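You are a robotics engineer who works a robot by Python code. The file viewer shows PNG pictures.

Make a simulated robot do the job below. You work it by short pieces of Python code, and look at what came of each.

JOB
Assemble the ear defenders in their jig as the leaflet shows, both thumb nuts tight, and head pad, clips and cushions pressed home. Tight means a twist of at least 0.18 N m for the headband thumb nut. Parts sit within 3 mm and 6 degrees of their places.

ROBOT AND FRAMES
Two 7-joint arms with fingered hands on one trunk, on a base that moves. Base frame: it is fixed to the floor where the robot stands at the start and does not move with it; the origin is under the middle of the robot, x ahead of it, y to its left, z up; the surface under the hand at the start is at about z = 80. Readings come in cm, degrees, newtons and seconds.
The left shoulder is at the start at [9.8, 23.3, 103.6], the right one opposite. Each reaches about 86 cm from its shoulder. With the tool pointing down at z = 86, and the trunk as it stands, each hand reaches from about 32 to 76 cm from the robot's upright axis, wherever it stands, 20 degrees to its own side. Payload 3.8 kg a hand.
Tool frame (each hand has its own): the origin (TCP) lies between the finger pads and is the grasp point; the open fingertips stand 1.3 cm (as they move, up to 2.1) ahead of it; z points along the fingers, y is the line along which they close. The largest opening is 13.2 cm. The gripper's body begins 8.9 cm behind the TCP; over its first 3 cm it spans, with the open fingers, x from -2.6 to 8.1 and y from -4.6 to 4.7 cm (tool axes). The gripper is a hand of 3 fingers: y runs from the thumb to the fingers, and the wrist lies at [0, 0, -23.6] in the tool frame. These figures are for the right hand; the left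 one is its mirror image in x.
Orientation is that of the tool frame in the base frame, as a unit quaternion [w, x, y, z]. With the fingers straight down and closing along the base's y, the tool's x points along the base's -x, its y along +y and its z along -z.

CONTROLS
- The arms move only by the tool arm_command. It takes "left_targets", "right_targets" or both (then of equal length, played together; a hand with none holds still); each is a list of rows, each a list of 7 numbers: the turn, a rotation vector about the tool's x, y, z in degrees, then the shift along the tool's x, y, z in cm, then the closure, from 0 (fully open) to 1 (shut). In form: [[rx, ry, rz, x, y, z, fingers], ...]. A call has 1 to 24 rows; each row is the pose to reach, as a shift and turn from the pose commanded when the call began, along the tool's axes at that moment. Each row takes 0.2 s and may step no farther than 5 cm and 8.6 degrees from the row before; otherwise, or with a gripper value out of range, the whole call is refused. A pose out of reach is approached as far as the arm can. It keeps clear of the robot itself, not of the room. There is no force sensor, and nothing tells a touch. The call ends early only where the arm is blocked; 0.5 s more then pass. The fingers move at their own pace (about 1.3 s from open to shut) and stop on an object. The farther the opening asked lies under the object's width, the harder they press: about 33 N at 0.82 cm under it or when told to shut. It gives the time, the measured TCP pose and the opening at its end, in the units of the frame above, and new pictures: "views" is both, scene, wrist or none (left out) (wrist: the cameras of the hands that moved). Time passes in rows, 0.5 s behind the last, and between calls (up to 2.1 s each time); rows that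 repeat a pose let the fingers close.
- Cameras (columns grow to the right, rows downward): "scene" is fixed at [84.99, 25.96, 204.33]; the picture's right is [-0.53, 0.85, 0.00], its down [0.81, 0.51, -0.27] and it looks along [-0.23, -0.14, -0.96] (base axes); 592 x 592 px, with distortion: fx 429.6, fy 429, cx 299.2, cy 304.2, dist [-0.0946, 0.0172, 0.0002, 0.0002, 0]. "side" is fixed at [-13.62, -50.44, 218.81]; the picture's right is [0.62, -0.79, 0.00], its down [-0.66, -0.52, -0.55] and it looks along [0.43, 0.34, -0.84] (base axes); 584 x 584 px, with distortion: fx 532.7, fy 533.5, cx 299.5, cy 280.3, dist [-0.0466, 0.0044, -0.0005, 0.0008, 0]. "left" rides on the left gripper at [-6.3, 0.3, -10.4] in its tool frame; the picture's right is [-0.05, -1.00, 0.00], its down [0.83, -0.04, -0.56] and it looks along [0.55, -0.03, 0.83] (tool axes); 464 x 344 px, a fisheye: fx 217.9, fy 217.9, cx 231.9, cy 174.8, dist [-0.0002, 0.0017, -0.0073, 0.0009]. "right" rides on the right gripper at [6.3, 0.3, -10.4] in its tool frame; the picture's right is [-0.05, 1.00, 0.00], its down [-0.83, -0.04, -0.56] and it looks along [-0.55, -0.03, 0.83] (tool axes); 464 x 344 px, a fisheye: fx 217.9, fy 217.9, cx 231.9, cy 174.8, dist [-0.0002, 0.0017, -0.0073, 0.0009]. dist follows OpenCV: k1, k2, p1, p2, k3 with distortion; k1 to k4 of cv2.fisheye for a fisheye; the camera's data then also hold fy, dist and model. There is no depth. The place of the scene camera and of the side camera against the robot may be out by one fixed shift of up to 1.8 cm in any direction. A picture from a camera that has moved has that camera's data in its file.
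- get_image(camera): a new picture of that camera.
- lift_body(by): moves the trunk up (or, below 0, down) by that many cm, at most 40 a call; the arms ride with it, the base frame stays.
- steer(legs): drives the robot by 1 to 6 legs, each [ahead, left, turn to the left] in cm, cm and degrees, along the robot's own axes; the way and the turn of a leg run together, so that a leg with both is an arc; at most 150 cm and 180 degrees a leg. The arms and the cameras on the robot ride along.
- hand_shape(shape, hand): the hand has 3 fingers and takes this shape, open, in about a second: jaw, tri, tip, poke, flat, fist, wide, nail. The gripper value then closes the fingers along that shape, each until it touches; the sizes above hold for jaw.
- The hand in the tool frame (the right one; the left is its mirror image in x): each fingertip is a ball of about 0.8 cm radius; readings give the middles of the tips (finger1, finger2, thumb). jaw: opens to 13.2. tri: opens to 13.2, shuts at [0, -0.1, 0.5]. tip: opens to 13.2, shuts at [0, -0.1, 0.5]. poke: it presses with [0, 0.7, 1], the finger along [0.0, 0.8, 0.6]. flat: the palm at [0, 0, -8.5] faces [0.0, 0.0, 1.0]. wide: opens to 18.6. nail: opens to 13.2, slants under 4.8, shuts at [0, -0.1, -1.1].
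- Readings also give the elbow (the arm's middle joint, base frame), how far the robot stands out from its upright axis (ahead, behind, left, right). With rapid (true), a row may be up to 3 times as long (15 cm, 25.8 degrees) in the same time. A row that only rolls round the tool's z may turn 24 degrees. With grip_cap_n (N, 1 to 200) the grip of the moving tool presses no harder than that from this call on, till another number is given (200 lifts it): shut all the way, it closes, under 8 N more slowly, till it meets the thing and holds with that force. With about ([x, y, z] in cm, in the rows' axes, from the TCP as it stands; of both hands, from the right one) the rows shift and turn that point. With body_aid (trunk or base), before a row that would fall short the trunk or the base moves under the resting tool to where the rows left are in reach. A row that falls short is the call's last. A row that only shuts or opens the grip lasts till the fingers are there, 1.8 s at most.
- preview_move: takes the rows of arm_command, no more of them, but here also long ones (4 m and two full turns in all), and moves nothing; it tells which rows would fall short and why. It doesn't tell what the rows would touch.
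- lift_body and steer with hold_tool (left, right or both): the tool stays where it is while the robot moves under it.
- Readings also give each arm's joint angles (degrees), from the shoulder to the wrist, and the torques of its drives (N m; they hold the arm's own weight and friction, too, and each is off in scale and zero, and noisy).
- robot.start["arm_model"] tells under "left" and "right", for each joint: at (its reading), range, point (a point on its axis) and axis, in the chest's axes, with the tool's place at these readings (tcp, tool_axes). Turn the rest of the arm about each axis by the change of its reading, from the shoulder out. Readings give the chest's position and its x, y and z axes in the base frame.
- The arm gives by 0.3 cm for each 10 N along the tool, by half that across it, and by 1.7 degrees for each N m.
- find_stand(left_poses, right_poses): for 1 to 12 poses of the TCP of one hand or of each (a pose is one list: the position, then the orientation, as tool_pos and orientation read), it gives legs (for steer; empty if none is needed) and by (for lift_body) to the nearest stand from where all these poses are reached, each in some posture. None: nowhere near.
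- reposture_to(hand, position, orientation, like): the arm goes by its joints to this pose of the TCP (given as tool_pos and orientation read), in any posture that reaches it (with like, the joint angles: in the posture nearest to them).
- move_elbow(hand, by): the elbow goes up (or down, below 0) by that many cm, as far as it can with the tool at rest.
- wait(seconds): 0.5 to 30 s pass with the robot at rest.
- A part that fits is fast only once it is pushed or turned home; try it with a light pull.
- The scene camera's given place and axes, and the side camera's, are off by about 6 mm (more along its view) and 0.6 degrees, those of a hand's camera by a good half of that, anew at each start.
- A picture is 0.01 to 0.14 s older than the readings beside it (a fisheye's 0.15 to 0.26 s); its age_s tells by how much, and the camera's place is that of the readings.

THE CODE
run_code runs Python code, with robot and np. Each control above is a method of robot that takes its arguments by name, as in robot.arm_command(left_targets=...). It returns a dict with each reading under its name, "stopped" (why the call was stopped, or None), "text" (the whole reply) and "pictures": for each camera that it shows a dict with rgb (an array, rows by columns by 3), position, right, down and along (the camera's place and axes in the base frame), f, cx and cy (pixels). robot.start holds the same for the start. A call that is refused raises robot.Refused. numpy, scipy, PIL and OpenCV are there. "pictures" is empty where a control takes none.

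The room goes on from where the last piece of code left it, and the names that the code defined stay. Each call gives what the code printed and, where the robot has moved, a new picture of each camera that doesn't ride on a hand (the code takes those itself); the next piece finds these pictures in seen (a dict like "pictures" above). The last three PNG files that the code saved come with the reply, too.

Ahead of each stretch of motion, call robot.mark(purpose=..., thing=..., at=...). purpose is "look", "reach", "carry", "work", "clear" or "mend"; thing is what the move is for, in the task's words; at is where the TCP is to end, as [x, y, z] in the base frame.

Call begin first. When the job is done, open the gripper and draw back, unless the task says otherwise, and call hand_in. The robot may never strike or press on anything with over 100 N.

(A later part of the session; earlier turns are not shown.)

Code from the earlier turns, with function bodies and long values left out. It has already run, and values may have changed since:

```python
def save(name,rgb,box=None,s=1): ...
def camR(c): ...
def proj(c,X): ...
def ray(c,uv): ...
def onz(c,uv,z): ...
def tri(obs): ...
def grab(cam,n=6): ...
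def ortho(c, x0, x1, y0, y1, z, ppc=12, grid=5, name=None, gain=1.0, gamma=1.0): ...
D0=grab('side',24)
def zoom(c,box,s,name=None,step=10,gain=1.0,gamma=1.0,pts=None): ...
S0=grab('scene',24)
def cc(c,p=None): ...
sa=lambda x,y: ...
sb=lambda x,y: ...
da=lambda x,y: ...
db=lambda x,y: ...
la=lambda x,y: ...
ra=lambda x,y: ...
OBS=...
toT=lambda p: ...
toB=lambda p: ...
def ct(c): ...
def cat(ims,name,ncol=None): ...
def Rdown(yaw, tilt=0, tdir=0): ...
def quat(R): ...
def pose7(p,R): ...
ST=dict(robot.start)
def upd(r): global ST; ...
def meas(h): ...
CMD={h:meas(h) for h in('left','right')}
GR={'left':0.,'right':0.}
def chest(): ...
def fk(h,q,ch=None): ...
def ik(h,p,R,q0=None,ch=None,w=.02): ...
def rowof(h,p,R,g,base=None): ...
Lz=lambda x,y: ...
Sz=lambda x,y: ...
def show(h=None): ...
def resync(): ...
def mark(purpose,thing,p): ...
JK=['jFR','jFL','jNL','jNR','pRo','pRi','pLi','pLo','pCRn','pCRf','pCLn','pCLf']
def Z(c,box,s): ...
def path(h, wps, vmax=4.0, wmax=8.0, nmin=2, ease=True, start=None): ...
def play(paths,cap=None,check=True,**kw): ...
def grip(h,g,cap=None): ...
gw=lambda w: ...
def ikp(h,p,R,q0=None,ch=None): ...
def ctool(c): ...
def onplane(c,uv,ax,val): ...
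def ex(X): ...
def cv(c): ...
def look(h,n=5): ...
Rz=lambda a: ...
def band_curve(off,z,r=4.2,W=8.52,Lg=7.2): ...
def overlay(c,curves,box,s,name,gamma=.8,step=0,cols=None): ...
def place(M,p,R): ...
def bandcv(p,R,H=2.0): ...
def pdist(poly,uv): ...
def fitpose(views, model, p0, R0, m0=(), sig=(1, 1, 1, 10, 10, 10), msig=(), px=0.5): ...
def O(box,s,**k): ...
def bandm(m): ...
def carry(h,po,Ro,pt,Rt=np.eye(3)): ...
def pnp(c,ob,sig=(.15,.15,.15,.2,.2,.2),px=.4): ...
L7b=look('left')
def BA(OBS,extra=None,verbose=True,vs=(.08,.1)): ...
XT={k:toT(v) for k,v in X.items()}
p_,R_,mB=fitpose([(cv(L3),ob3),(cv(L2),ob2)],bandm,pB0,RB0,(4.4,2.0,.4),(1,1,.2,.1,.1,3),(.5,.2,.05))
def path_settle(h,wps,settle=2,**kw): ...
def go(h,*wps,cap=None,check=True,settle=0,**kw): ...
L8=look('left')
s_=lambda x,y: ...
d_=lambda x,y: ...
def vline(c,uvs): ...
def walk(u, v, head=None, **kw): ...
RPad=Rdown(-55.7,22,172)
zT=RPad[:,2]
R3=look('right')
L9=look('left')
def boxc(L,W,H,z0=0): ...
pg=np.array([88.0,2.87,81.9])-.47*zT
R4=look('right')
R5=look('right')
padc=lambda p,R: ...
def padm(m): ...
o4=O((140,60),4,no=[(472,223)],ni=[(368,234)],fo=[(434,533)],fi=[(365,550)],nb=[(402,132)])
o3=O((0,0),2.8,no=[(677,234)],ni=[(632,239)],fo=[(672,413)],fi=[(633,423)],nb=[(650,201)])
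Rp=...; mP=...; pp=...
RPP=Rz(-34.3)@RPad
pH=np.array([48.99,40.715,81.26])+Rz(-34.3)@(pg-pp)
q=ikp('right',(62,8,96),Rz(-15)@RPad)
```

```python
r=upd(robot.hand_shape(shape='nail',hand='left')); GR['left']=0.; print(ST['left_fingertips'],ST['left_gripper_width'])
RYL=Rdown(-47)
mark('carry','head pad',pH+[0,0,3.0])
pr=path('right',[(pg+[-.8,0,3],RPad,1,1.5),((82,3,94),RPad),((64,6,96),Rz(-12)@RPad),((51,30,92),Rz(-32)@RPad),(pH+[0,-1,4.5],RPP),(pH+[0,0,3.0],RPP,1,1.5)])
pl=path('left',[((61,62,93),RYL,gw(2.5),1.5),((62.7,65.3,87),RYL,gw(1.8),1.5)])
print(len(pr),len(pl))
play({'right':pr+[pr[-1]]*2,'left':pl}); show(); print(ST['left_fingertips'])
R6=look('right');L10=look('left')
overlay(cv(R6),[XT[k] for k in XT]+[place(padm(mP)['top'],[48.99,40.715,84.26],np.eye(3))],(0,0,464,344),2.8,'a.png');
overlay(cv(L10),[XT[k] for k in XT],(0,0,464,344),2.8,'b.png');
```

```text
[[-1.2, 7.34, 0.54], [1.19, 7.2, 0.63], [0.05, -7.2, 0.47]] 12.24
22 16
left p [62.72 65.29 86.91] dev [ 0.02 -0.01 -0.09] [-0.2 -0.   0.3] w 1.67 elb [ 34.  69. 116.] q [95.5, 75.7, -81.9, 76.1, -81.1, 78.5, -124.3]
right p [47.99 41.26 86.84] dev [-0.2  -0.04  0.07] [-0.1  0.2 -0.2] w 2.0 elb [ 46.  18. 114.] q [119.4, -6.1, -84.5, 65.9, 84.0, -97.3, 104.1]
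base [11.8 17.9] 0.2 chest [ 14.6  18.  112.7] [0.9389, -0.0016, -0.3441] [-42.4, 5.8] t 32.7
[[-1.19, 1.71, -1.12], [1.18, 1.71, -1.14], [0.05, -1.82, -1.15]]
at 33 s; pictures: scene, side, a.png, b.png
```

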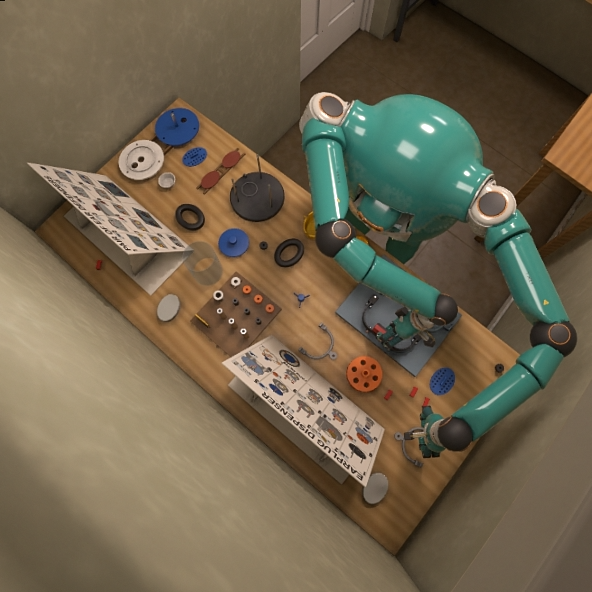

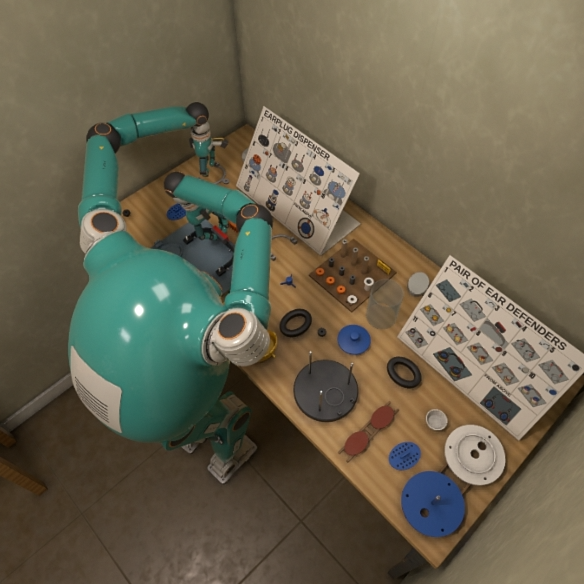

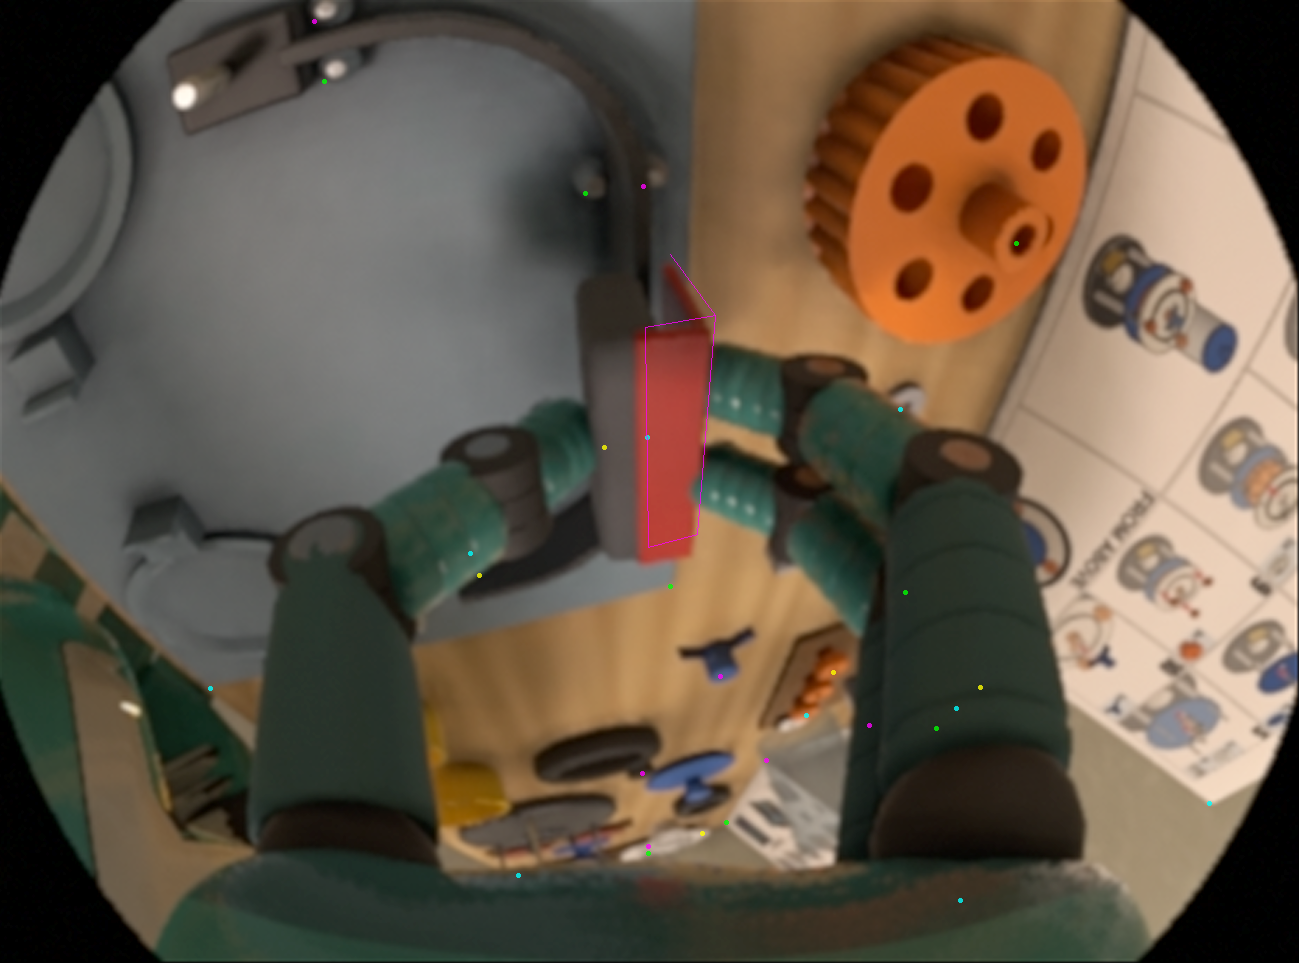

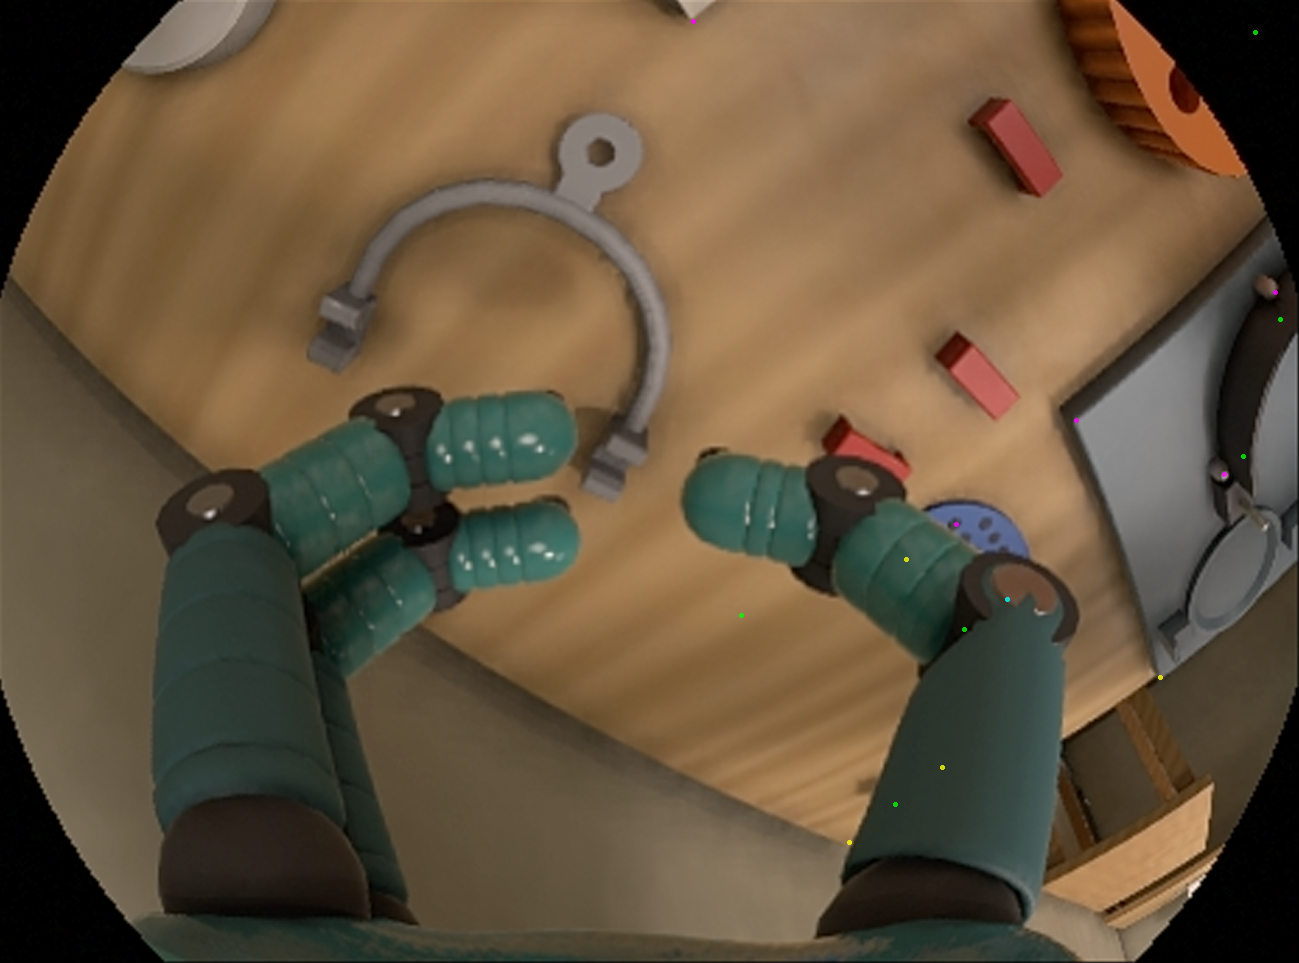

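```python
zoom(R6,(50,0,260,130),7,'a.png',gamma=.7)
zoom(R6,(190,50,290,215),7,'b.png',gamma=.6)
zoom(R6,(60,60,464,300),3.4,'c.png',gamma=.7);
```

```text
at 33 s; pictures: a.png, b.png, c.png
```

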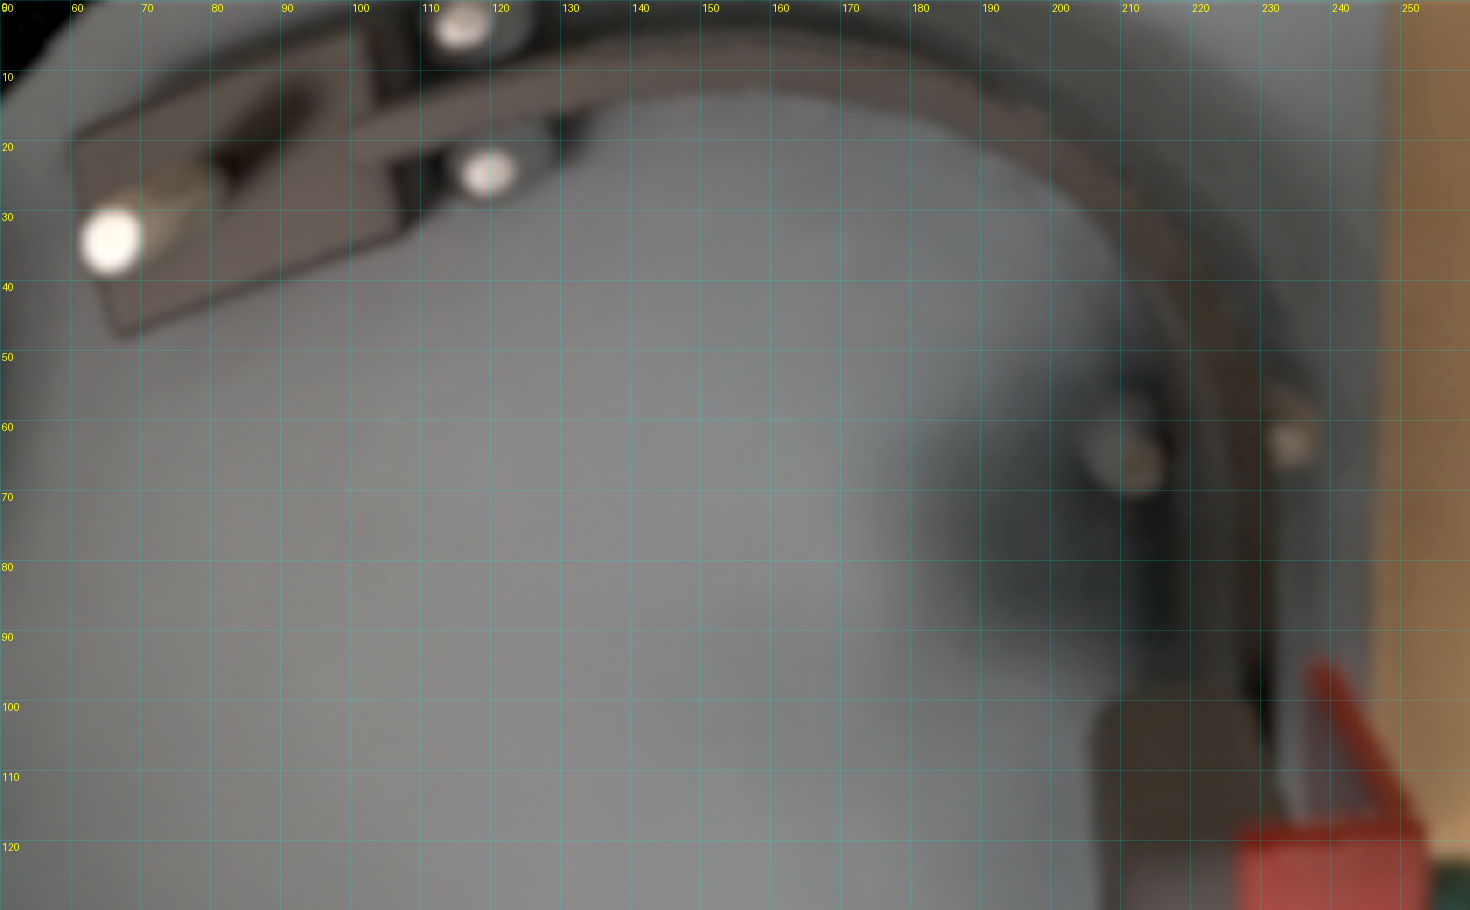

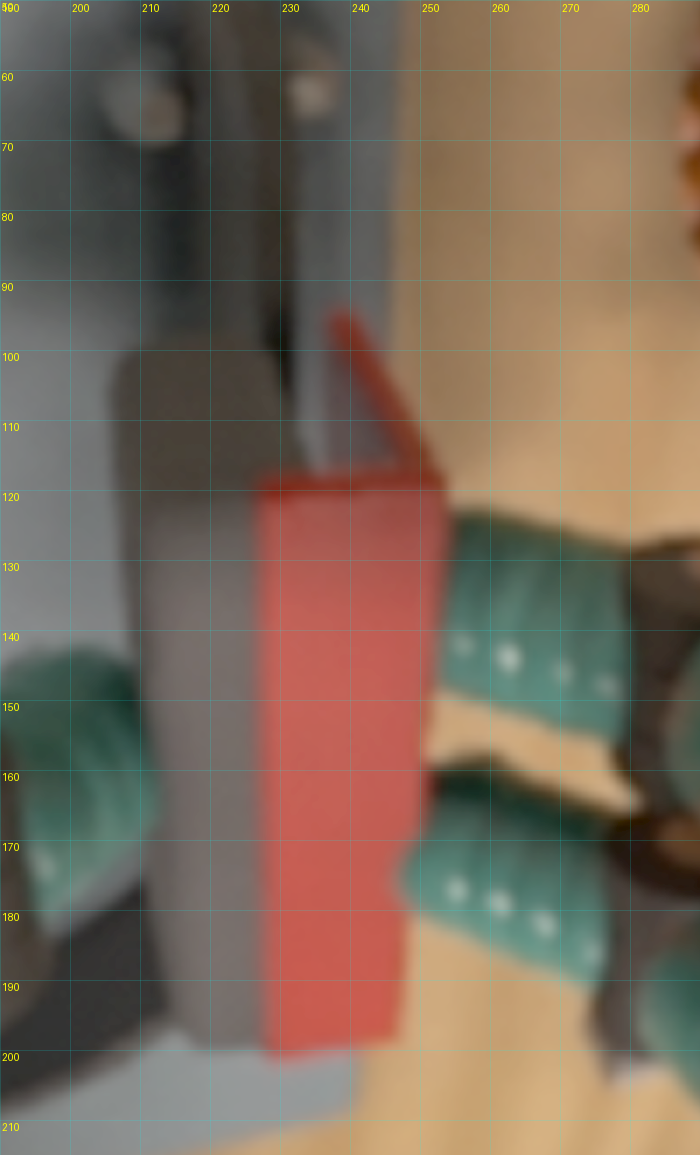

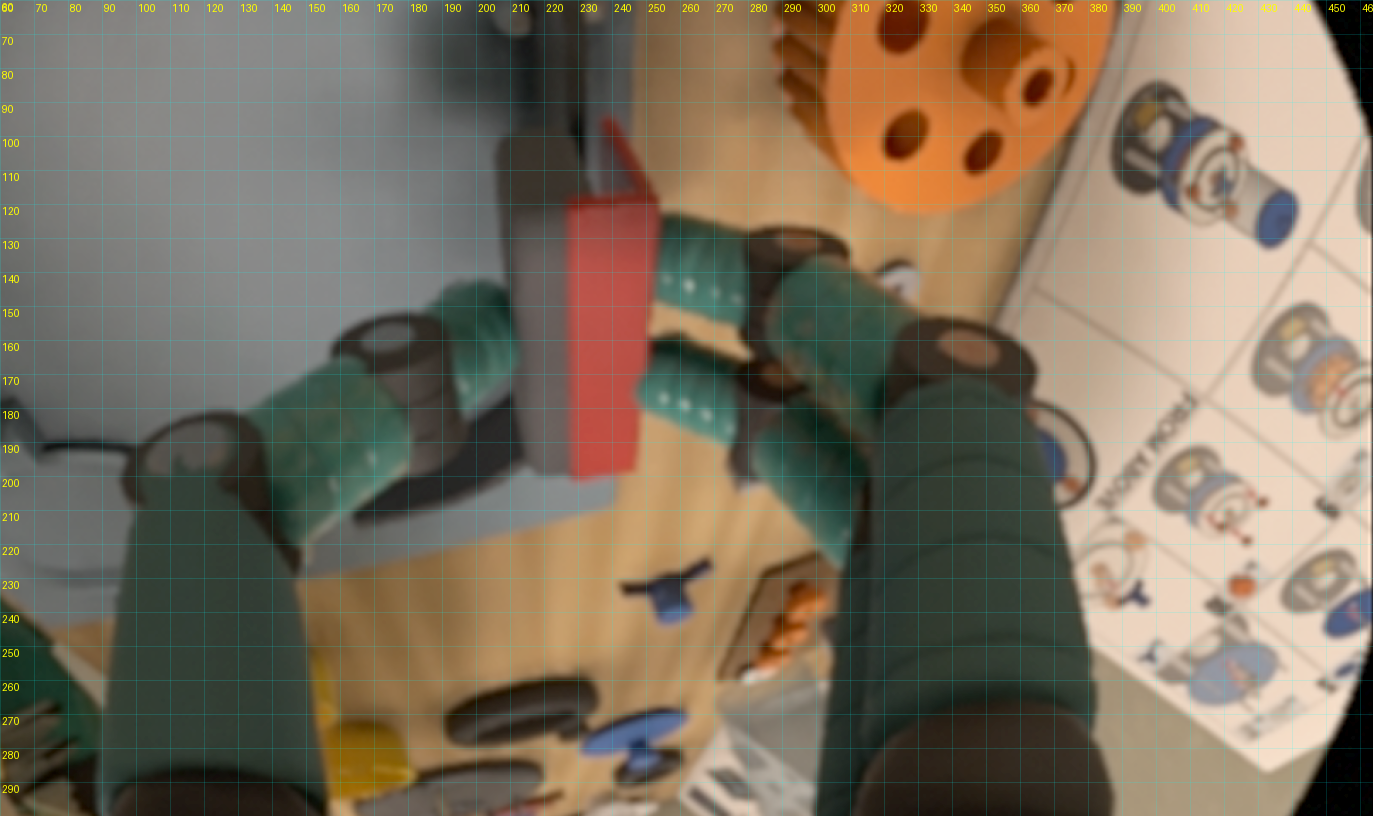

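```python
def addobs(c,ob):
    for k,uv in ob: OBS.setdefault(k,[]).append((c,uv))
addobs(R6,O((50,0),7,pLo=[(462,25)],pLi=[(488,173)],pCLn=[(1138,468)],pCLf=[(1290,442)],sL=[(111,240)])+O((60,60),3.4,oh=[(1038,88)],jFR=[(617,505)],knob=[(672,610)],lf2TR=[(1266,772)]))
addobs(R4,[('q'+k,uv) for k,uv in o4]);addobs(R3,[('q'+k,uv) for k,uv in o3])
addobs(S0,O((172,340),14,qno=[(398,277)],qni=[(408,210)],qfo=[(101,243)],qfi=[(107,178)]));addobs(D0,O((374-40,228),14,qno=[(700,122)],qni=[(695,155)],qfo=[(980,162)],qfi=[(965,205)]))
addobs(L8,O((0,0),2.8,sL=[(746,364)],sR=[(1042,104)],pCLf=[(660,128)],pCLn=[(686,151)],pLi=[(712,298)],pLo=[(691,320)],pCRn=[(831,19)],pRi=[(971,65)],jFL=[(474,295)],nut2=[(546,679)])+O((20,60),9,yL=[(391,142)]))
addobs(L9,O((0,0),2.8,sR=[(1131,268)],pCLf=[(816,280)],pCRf=[(951,159)],pRi=[(1075,223)],pLi=[(843,429)],jFL=[(625,415)],oh=[(657,85)],jFR=[(1068,14)])+O((55-80,90),9,yL=[(1176,177)]))
addobs(L10,O((0,0),2.8,yL=[(601,152)],g4=[(954,523)],pLo=[(1220,472)],lf2BL=[(692,19)]))
X=BA(OBS,ex,'jpsyq'); XT={k:toT(v) for k,v in X.items()}
pp,Rp,mP=fitpose([(cv(R4),o4),(cv(R3),o3)],padm,np.array([88.4,2.85,80.2]),Rz(34.3),(6.3,2.8,.65,.65),(1,1,.1,.1,.1,5),(.5,.5,.05,.2))
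o6=O((190,50),7,no=[(451,492)],ni=[(256,503)],fo=[(399,1039)],fi=[(264,1063)],nb=[(352,306)])
p6,Rp6,_=fitpose([(cv(R6),o6)],lambda m:padm(mP),np.array([48.99,40.7,84.3]),np.eye(3))
```

```text
scene [-1.06 -0.12 -0.27 -0.83  0.26  0.12] [0.3  0.33 0.2  0.15 0.13 0.08]
side [ 1.71  0.32  1.    0.3  -0.31  0.08] [0.44 0.54 0.29 0.19 0.15 0.09]
left [ 0.37 -0.06  0.2  -0.33 -0.03  0.21] [0.07 0.12 0.15 0.09 0.09 0.08]
right [ 0.2   0.32 -0.1  -0.66  0.21 -0.16] [0.09 0.13 0.14 0.12 0.11 0.1 ]
  view left 19 [ 0.13  0.01  0.01  0.03  0.08 -0.  ] 
  view left 20 [-0.07 -0.15  0.02  0.07 -0.07  0.06] 
  view right 9 [ 0.04 -0.04  0.03  0.03 -0.02  0.05] 
  view right 9 [-0.06 -0.   -0.02 -0.05 -0.01 -0.05] 
  view left 9 [-0.03 -0.   -0.05  0.   -0.03 -0.05] 
  view right 12 [ 0.03 -0.   -0.02  0.01  0.04  0.  ] 
  view left 11 [ 0.23  0.1  -0.19 -0.22 -0.29  0.11] loose
  view left 11 [-0.15  0.42  0.18 -0.22  0.27 -0.35] loose
  view left 7 [-0.02  0.02  0.11  0.11 -0.34 -0.12] loose
  view left 14 [-0.07 -0.    0.03 -0.06 -0.06 -0.01] 
  view left 11 [ 0.05  0.01 -0.02 -0.05  0.04 -0.02] 
  view left 6 [-0.    0.02  0.02  0.01 -0.03  0.05] 
  view left 4 [ 0.03  0.06  0.   -0.02  0.07  0.  ] 
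  view right 5 [ 0.02  0.12  0.01 -0.04  0.02 -0.02] 
  view right 5 [-0.01 -0.03 -0.01  0.02 -0.01  0.01] 
jFR [51.07 25.9  81.24] max res 0.4
jFL [51.03 55.57 81.21] max res 0.7
jNL [27.3  55.55 81.25] max res 1.0
jNR [27.39 25.79 81.24] max res 0.6
pRo [43.3  31.58 82.15] max res 0.3
pRi [43.29 32.89 82.1 ] max res 0.5
pLi [43.26 48.53 82.13] max res 0.3
pLo [43.26 49.85 82.08] max res 0.4
pCRn [48.38 36.63 82.19] max res 0.2
pCRf [49.78 36.62 82.16] max res 0.6
pCLn [48.37 44.77 82.18] max res 0.4
pCLf [49.79 44.81 82.13] max res 0.3
st1 [73.42 10.67 88.32] max res 0.4
st2 [73.47  6.2  88.23] max res 0.3
st3 [73.5   1.79 88.33] max res 0.2
studN [37.48 68.71 83.06] max res 0.9
yR [61.48 33.7  80.6 ] max res 0.4
studF [54.52 68.68 83.04] max res 0.8
sL [40.95 49.2  84.38] max res 0.0
qno [87.22  5.86 83.03] max res 0.6
qni [86.21  5.17 82.95] max res 0.4
qfo [90.75  0.64 82.83] max res 0.6
qfi [ 8.973e+01 -8.000e-02  8.283e+01] max res 0.3
qnb [87.19  5.85 80.61] max res 0.1
sR [40.74 32.19 84.3 ] max res 0.0
yL [67.31 61.99 80.74] max res 0.3
p [88.55  2.84 80.27] rot [-0.  -0.  -0.9] m [6.23 2.51 0.65 0.61] sd [0.08 0.06 0.11 0.1  0.1  0.27 0.08 0.07 0.05 0.06] rms 0.38
p [48.5  41.08 85.22] rot [ 0.7 -4.4 -0.4] m [] sd [0.04 0.08 0.07 0.76 0.74 0.37] rms 0.41
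at 33 s; pictures: none, as the robot has not moved
```

```python
p6,Rp6,_=fitpose([(cv(R6),o6)],lambda m:padm(mP),np.array([48.6,41,85.0]),np.eye(3),sig=(1,1,.07,10,10,10))
p,R=carry('right',p6,Rp6,[49.07,40.71,83.65],Rz(-.3))
go('right',(p+[0,0,.6],R,1,1),(p,R,1,.6),settle=2)
R7=look('right')
pBand=np.array([49.07,40.70,81.23])
c7=pnp(R7,[]) if False else cv(R7)
overlay(c7,[place(v,pBand,Rz(-.3)) for v in bandm(mB).values()]+[XT[k] for k in JK],(40,0,290,220),5.5,'a.png',gamma=.6);
zoom(R7,(190,50,290,215),7,'b.png',gamma=.5);
```

```text
p [48.53 41.01 85.16] rot [ 0.3 -4.4 -0.5] m [] sd [0.04 0.08 0.07 0.64 0.76 0.37] rms 0.46
right p [48.81 40.9  85.78] dev [-0.05 -0.11  0.5 ] [-0.3  0.1  0.1] w 2.06 elb [ 46.  18. 114.] q [117.7, -5.6, -84.9, 62.5, 86.2, -95.7, 99.5]
at 34 s; pictures: scene, side, a.png, b.png
```

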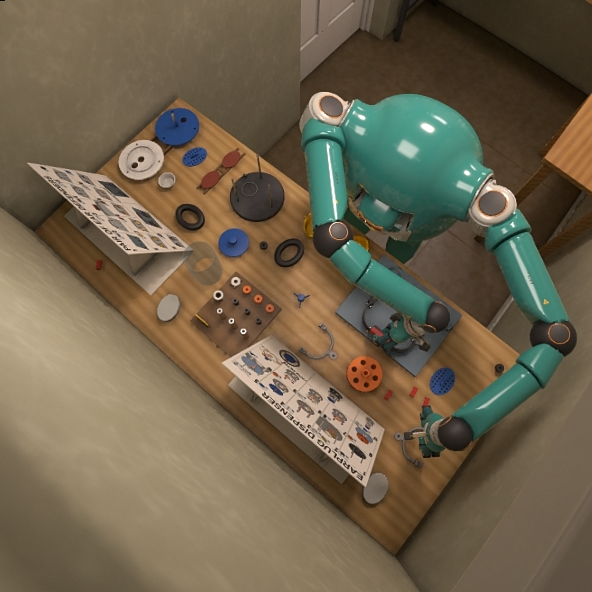

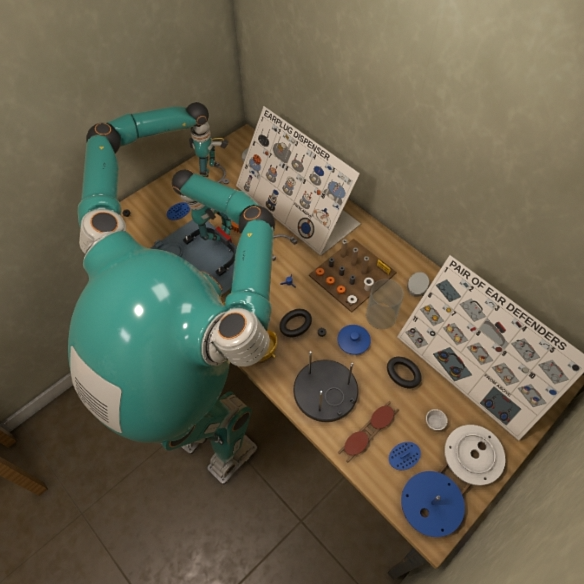

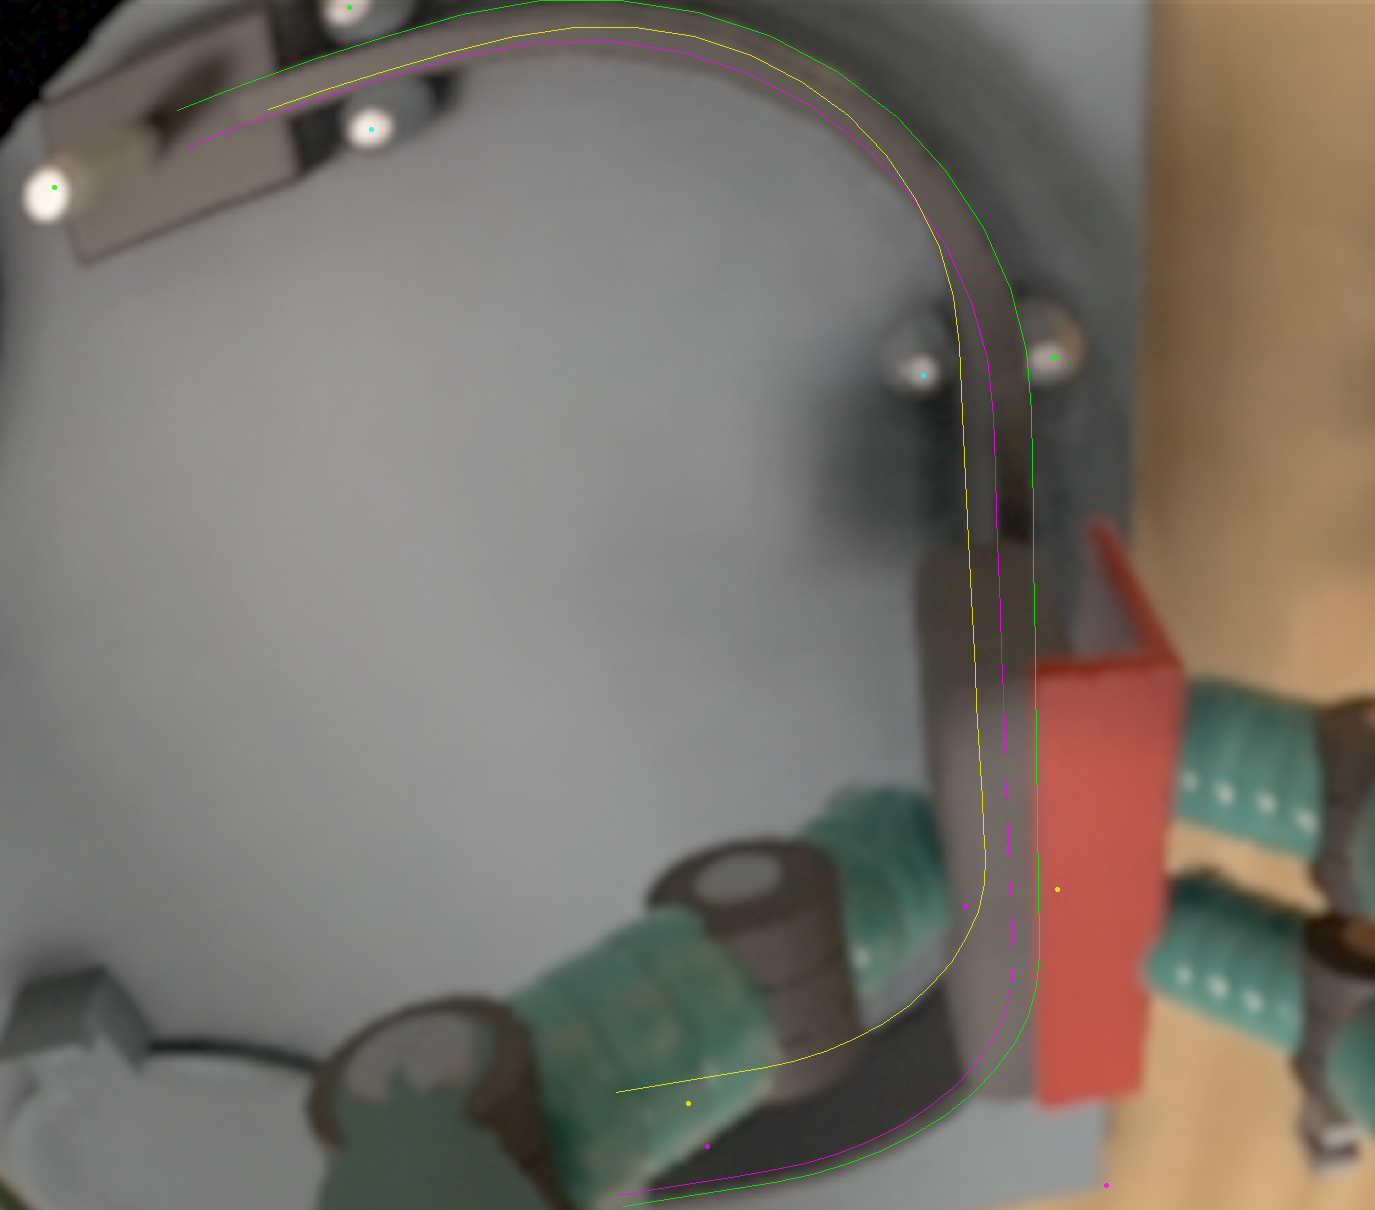

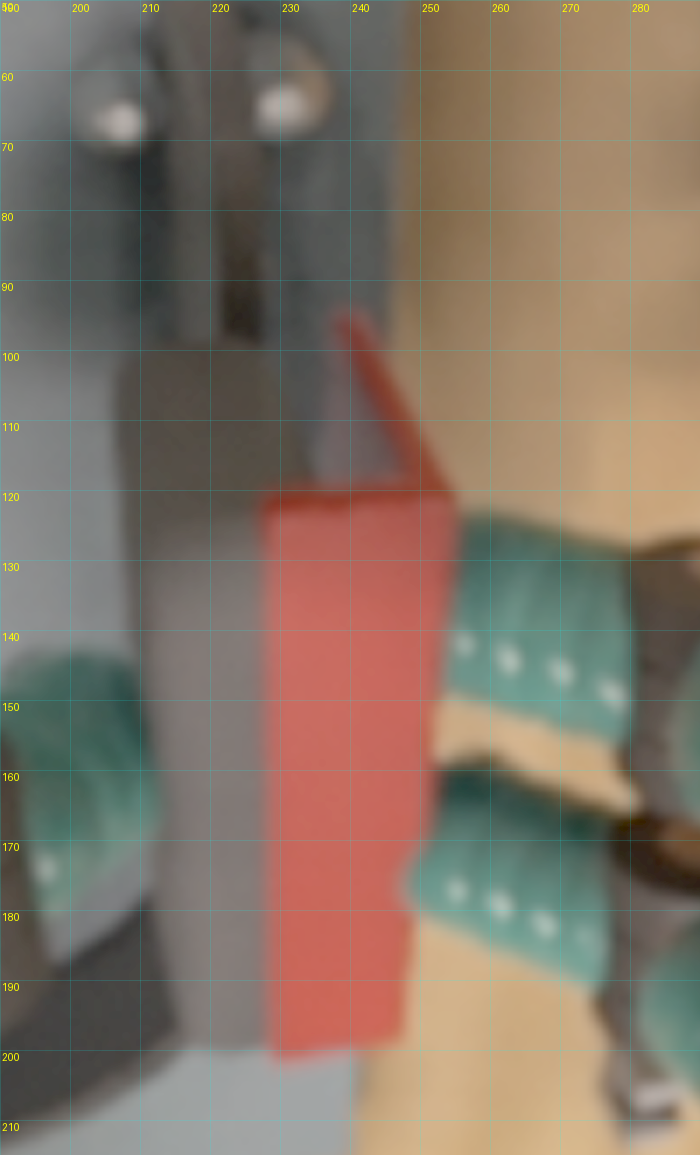

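```python
c7=pnp(R7,O((40,0),5.5,pLi=[(369,128)],pLo=[(346,8)],pCLn=[(919,374)],pCLf=[(1048,357)],sL=[(46,194)],jFR=[(1105,1182)]))
for nm,uv,z in [('foam slot-side bottom',(260,345),83.42),('foam inner bottom',(118,365),83.42),('wall bottom outer',(355,307),83.42),('wall bottom outer',(355,307),83.8),('wall bottom inner',(330,312),83.8),('band top in',(220,320),83.42),('band top out',(262,320),83.42)]:
    print(nm,onz(c7,(190+uv[0]/7,50+uv[1]/7),z).round(2))
o7=O((190,50),7,no=[(457,497)],ni=[(261,515)],fo=[(402,1041)],fi=[(273,1063)],nb=[(355,307)])
for z,s in ((83.5,.03),(83.8,.03),(84,1)): p7,Rp7,_=fitpose([(c7,o7)],lambda m:padm(mP),np.array([49.2,40.6,z]),np.eye(3),sig=(1,1,s,10,10,10))
print(ST['right_joint torques'],R7['tool'][0],CMD['right'][0])
S3=look('scene',8);D3=look('side',8)
cat([zoom(S3,(355,305,405,355),14,gamma=.7),zoom(D3,(200,205,250,255),14,gamma=.7)],'a.png')
```

```text
pnp shift [ 0.04 -0.01  0.05] [-0.02  0.02 -0.02] res [-0.1  0.1  0.2 -0.2 -0.1 -0.2  0.2 -0.4  0.   0.7 -0.3  0.3]
foam slot-side bottom [49.28 43.14 83.42]
foam inner bottom [48.09 43.12 83.42]
wall bottom outer [50.09 43.41 83.42]
wall bottom outer [49.98 43.61 83.8 ]
wall bottom inner [49.78 43.59 83.8 ]
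band top in [48.95 43.42 83.42]
band top out [49.3  43.38 83.42]
p [49.41 39.91 83.53] rot [-3.1 -0.9 -0.8] m [] sd [0.04 0.08 0.06 0.67 1.11 0.54] rms 1.91
p [49.32 40.29 83.83] rot [-1.1 -0.4 -0.5] m [] sd [0.04 0.07 0.05 0.59 0.96 0.42] rms 1.11
p [49.21 40.76 84.23] rot [ 1.2  0.  -0.1] m [] sd [0.04 0.07 0.07 0.55 0.73 0.3 ] rms 0.26
[13.46, 1.35, 4.53, -0.1, 0.35, 0.57, 0.15] [48.79460971 40.82236456 85.79843663] [48.86288664 41.01045445 85.27871062]
at 34 s; pictures: a.png
```

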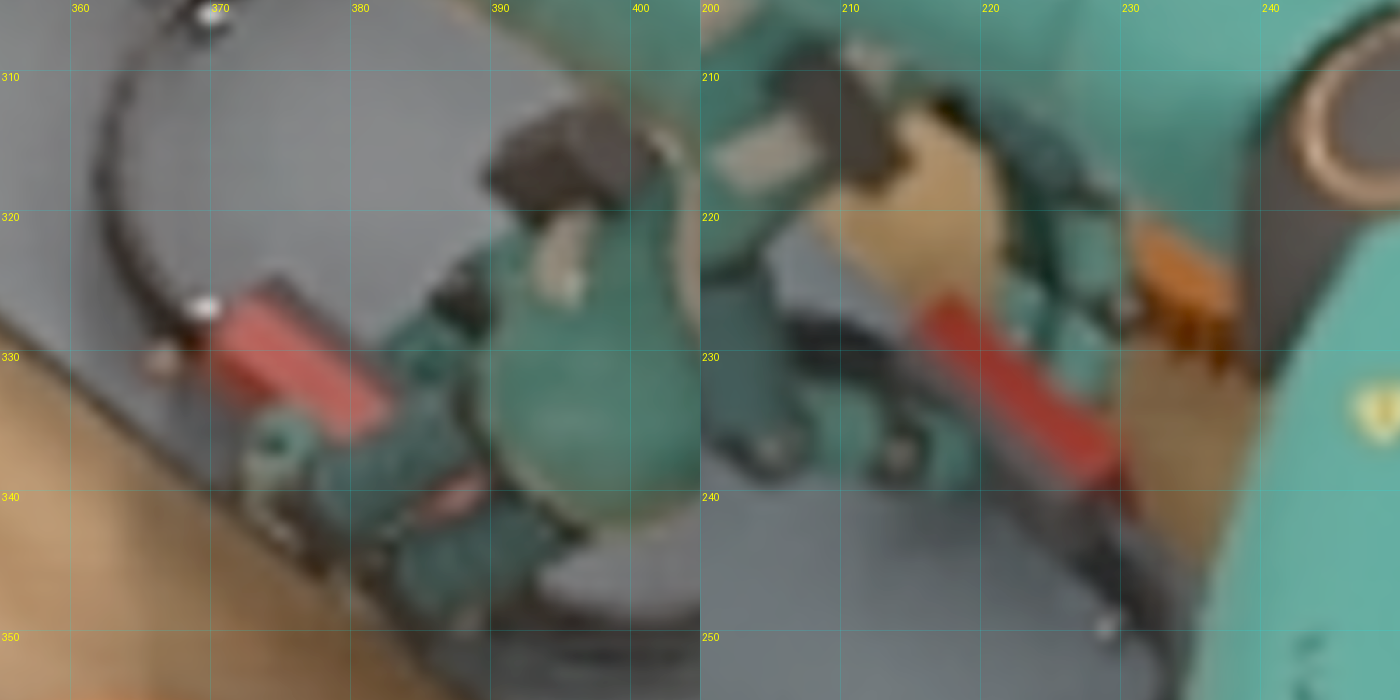

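```python
S3c=ct(S3);D3c=ct(D3)
oS=[('fi',(372.9,325.9)),('fo',(370.2,329.1))]; oD=[('fi',(227.9,239.6)),('fo',(230.4,237.1)),('ni',(215.4,227.9)),('no',(218.2,225.9))]
for k in('fi','fo','ni','no'): print(k,tri([(c,np.array(dict(o)[k])) for c,o in((c7,o7),(S3c,oS),(D3c,oD)) if k in dict(o)]))
p7,Rp7,m_=fitpose([(c7,o7),(S3c,oS),(D3c,oD)],padm,np.array([49.2,40.6,84]),np.eye(3),mP,msig=(.1,.1,.02,.02))
print(proj(S3c,XT['pCRn']),proj(D3c,XT['pCRn']))
overlay(c7,[place(padm(mP)['top'],p7,Rp7)]+[place(v,pBand,Rz(-.3)) for v in bandm(mB).values()],(195,70,265,140),14,'a.png',gamma=.45);
zoom(R4,(195,80,265,150),14,'b.png',gamma=.45);
```

```text
fi (array([48.68980462, 37.18569706, 86.39939546]), [array([0.4, 0.1]), array([-0.2,  0. ]), array([-0.3,  0. ])])
fo (array([49.90463243, 37.25489701, 86.49802947]), [array([-0.1,  0.5]), array([0.1, 0.1]), array([0.1, 0.1])])
ni (array([48.76327001, 43.52839735, 86.40303156]), [array([1.8, 0.3]), array([-0.2,  0.2])])
no (array([50.00077376, 43.53059664, 86.43977583]), [array([-0.2, -0. ]), array([ 0., -0.])])
p [49.32 40.43 83.77] rot [ 0.3 -0.7 -0.3] m [6.34 2.69 0.66 0.62] sd [0.05 0.07 0.15 0.81 0.98 0.39 0.08 0.12 0.02 0.02] rms 0.27
[369.39806277 326.87625063] [229.5568308 249.3118709]
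at 34 s; pictures: a.png, b.png
```

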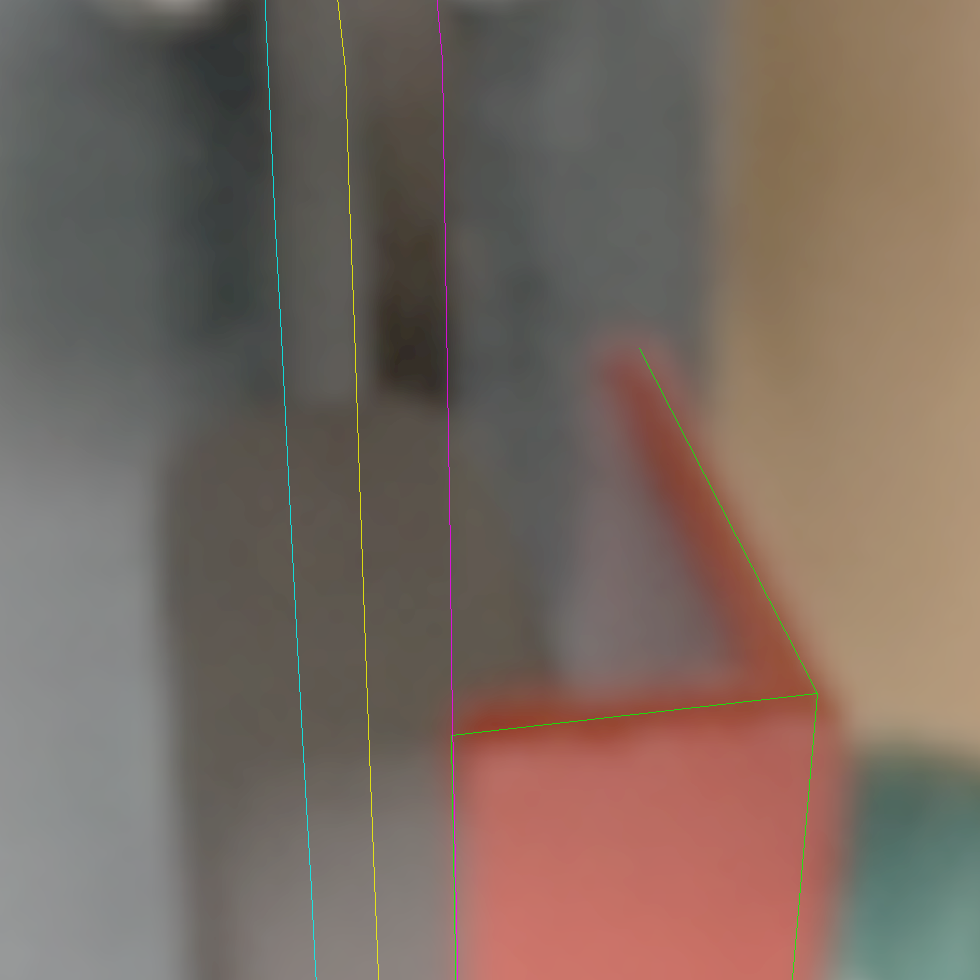

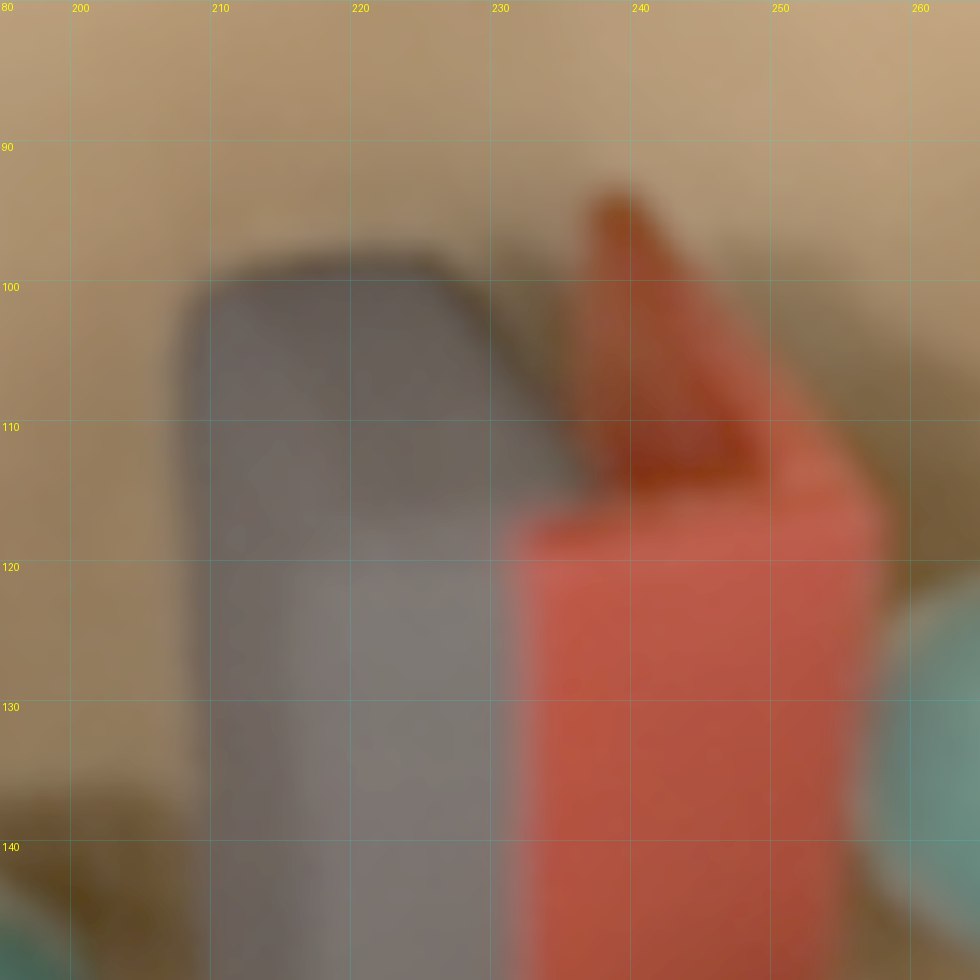

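```python
p,R=CMD['right']
go('right',(p+[0,0,.75],R,1,.8),(p+[-.38,.22,.75],R,1,.5),settle=2,ease=False)
R8=look('right')
c8=pnp(R8,[('pLi',(0,0))][:0]+[]) if False else cv(R8)
overlay(c8,[place(v,pBand,Rz(-.3)) for v in bandm(mB).values()]+[XT[k] for k in JK],(190,50,290,215),7,'a.png',gamma=.45,step=10);
```

```text
right p [48.23 41.05 86.06] dev [-0.25 -0.18  0.03] [-0.2  0.   0. ] w 2.05 elb [ 46.  18. 114.] q [118.1, -6.0, -84.5, 62.6, 86.4, -96.2, 99.9]
at 35 s; pictures: scene, side, a.png
```

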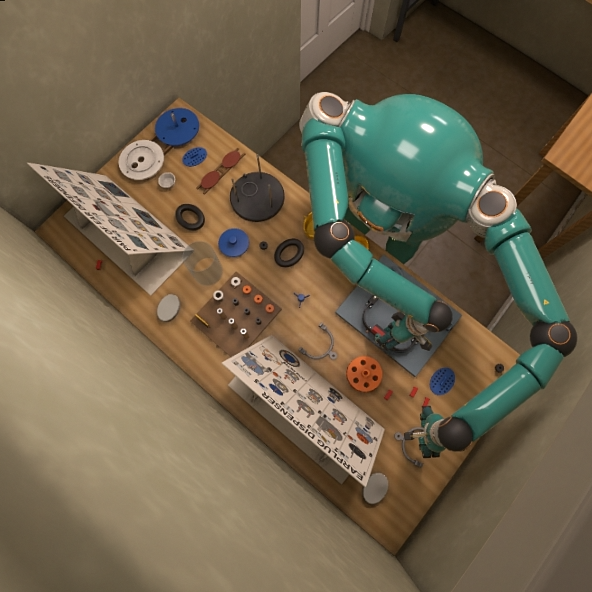

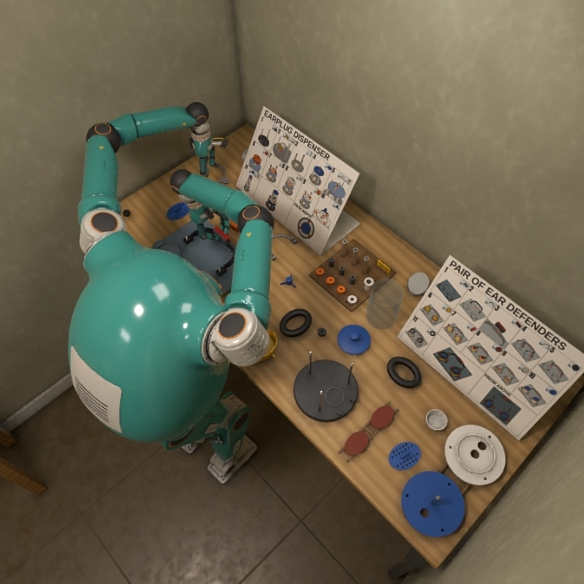

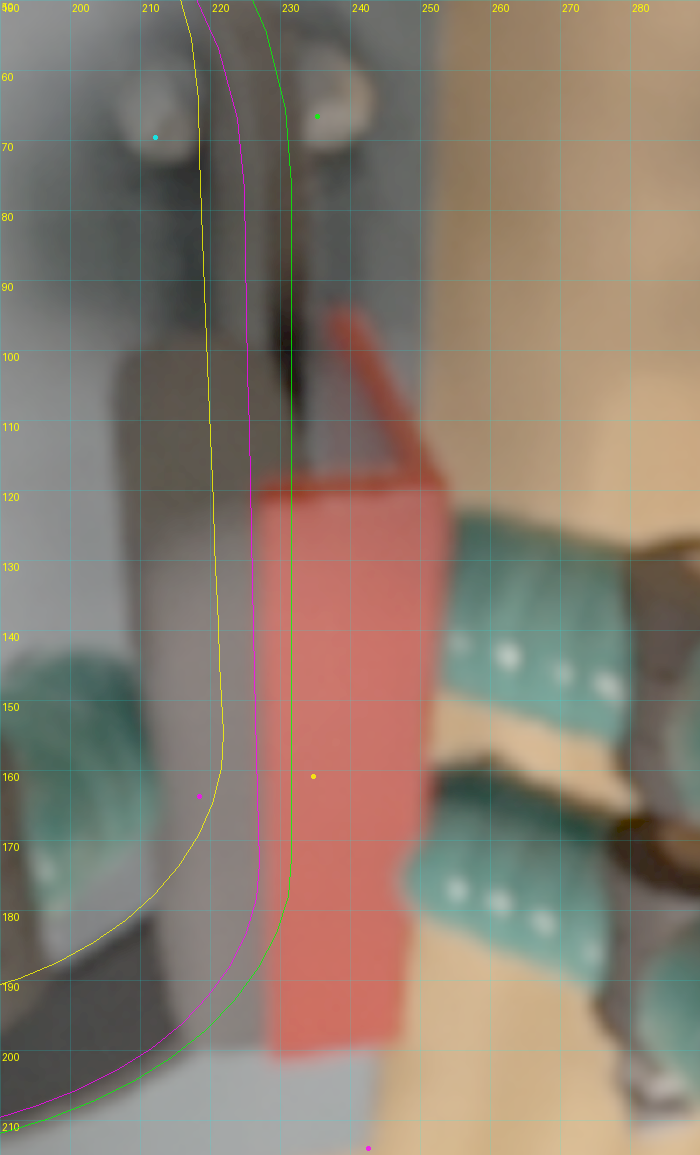

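```python
mark('work','head pad',(48.5,41.3,83.2))
p,R=CMD['right']
go('right',(p+[-.02,.06,-1.0],R,1,.5),(p+[-.02,.08,-2.5],R,1,.7),settle=2)
R9=look('right'); print(ST['right_joint torques'])
overlay(cv(R9),[place(v,pBand,Rz(-.3)) for v in bandm(mB).values()]+[XT[k] for k in JK],(190,50,290,215),7,'a.png',gamma=.45,step=10);
S3=look('scene',8);D3=look('side',8)
cat([zoom(S3,(355,305,405,355),14,gamma=.7),zoom(D3,(200,205,250,255),14,gamma=.7)],'b.png')
```

```text
right p [48.22 41.17 83.77] dev [-0.25 -0.14  0.24] [-0.2  0.   0. ] w 2.05 elb [ 46.  18. 112.] q [115.6, -7.4, -86.1, 61.1, 84.6, -94.5, 99.7]
[18.17, 2.91, 6.83, -0.28, -0.12, -0.21, 0.09]
at 37 s; pictures: scene, side, a.png, b.png
```

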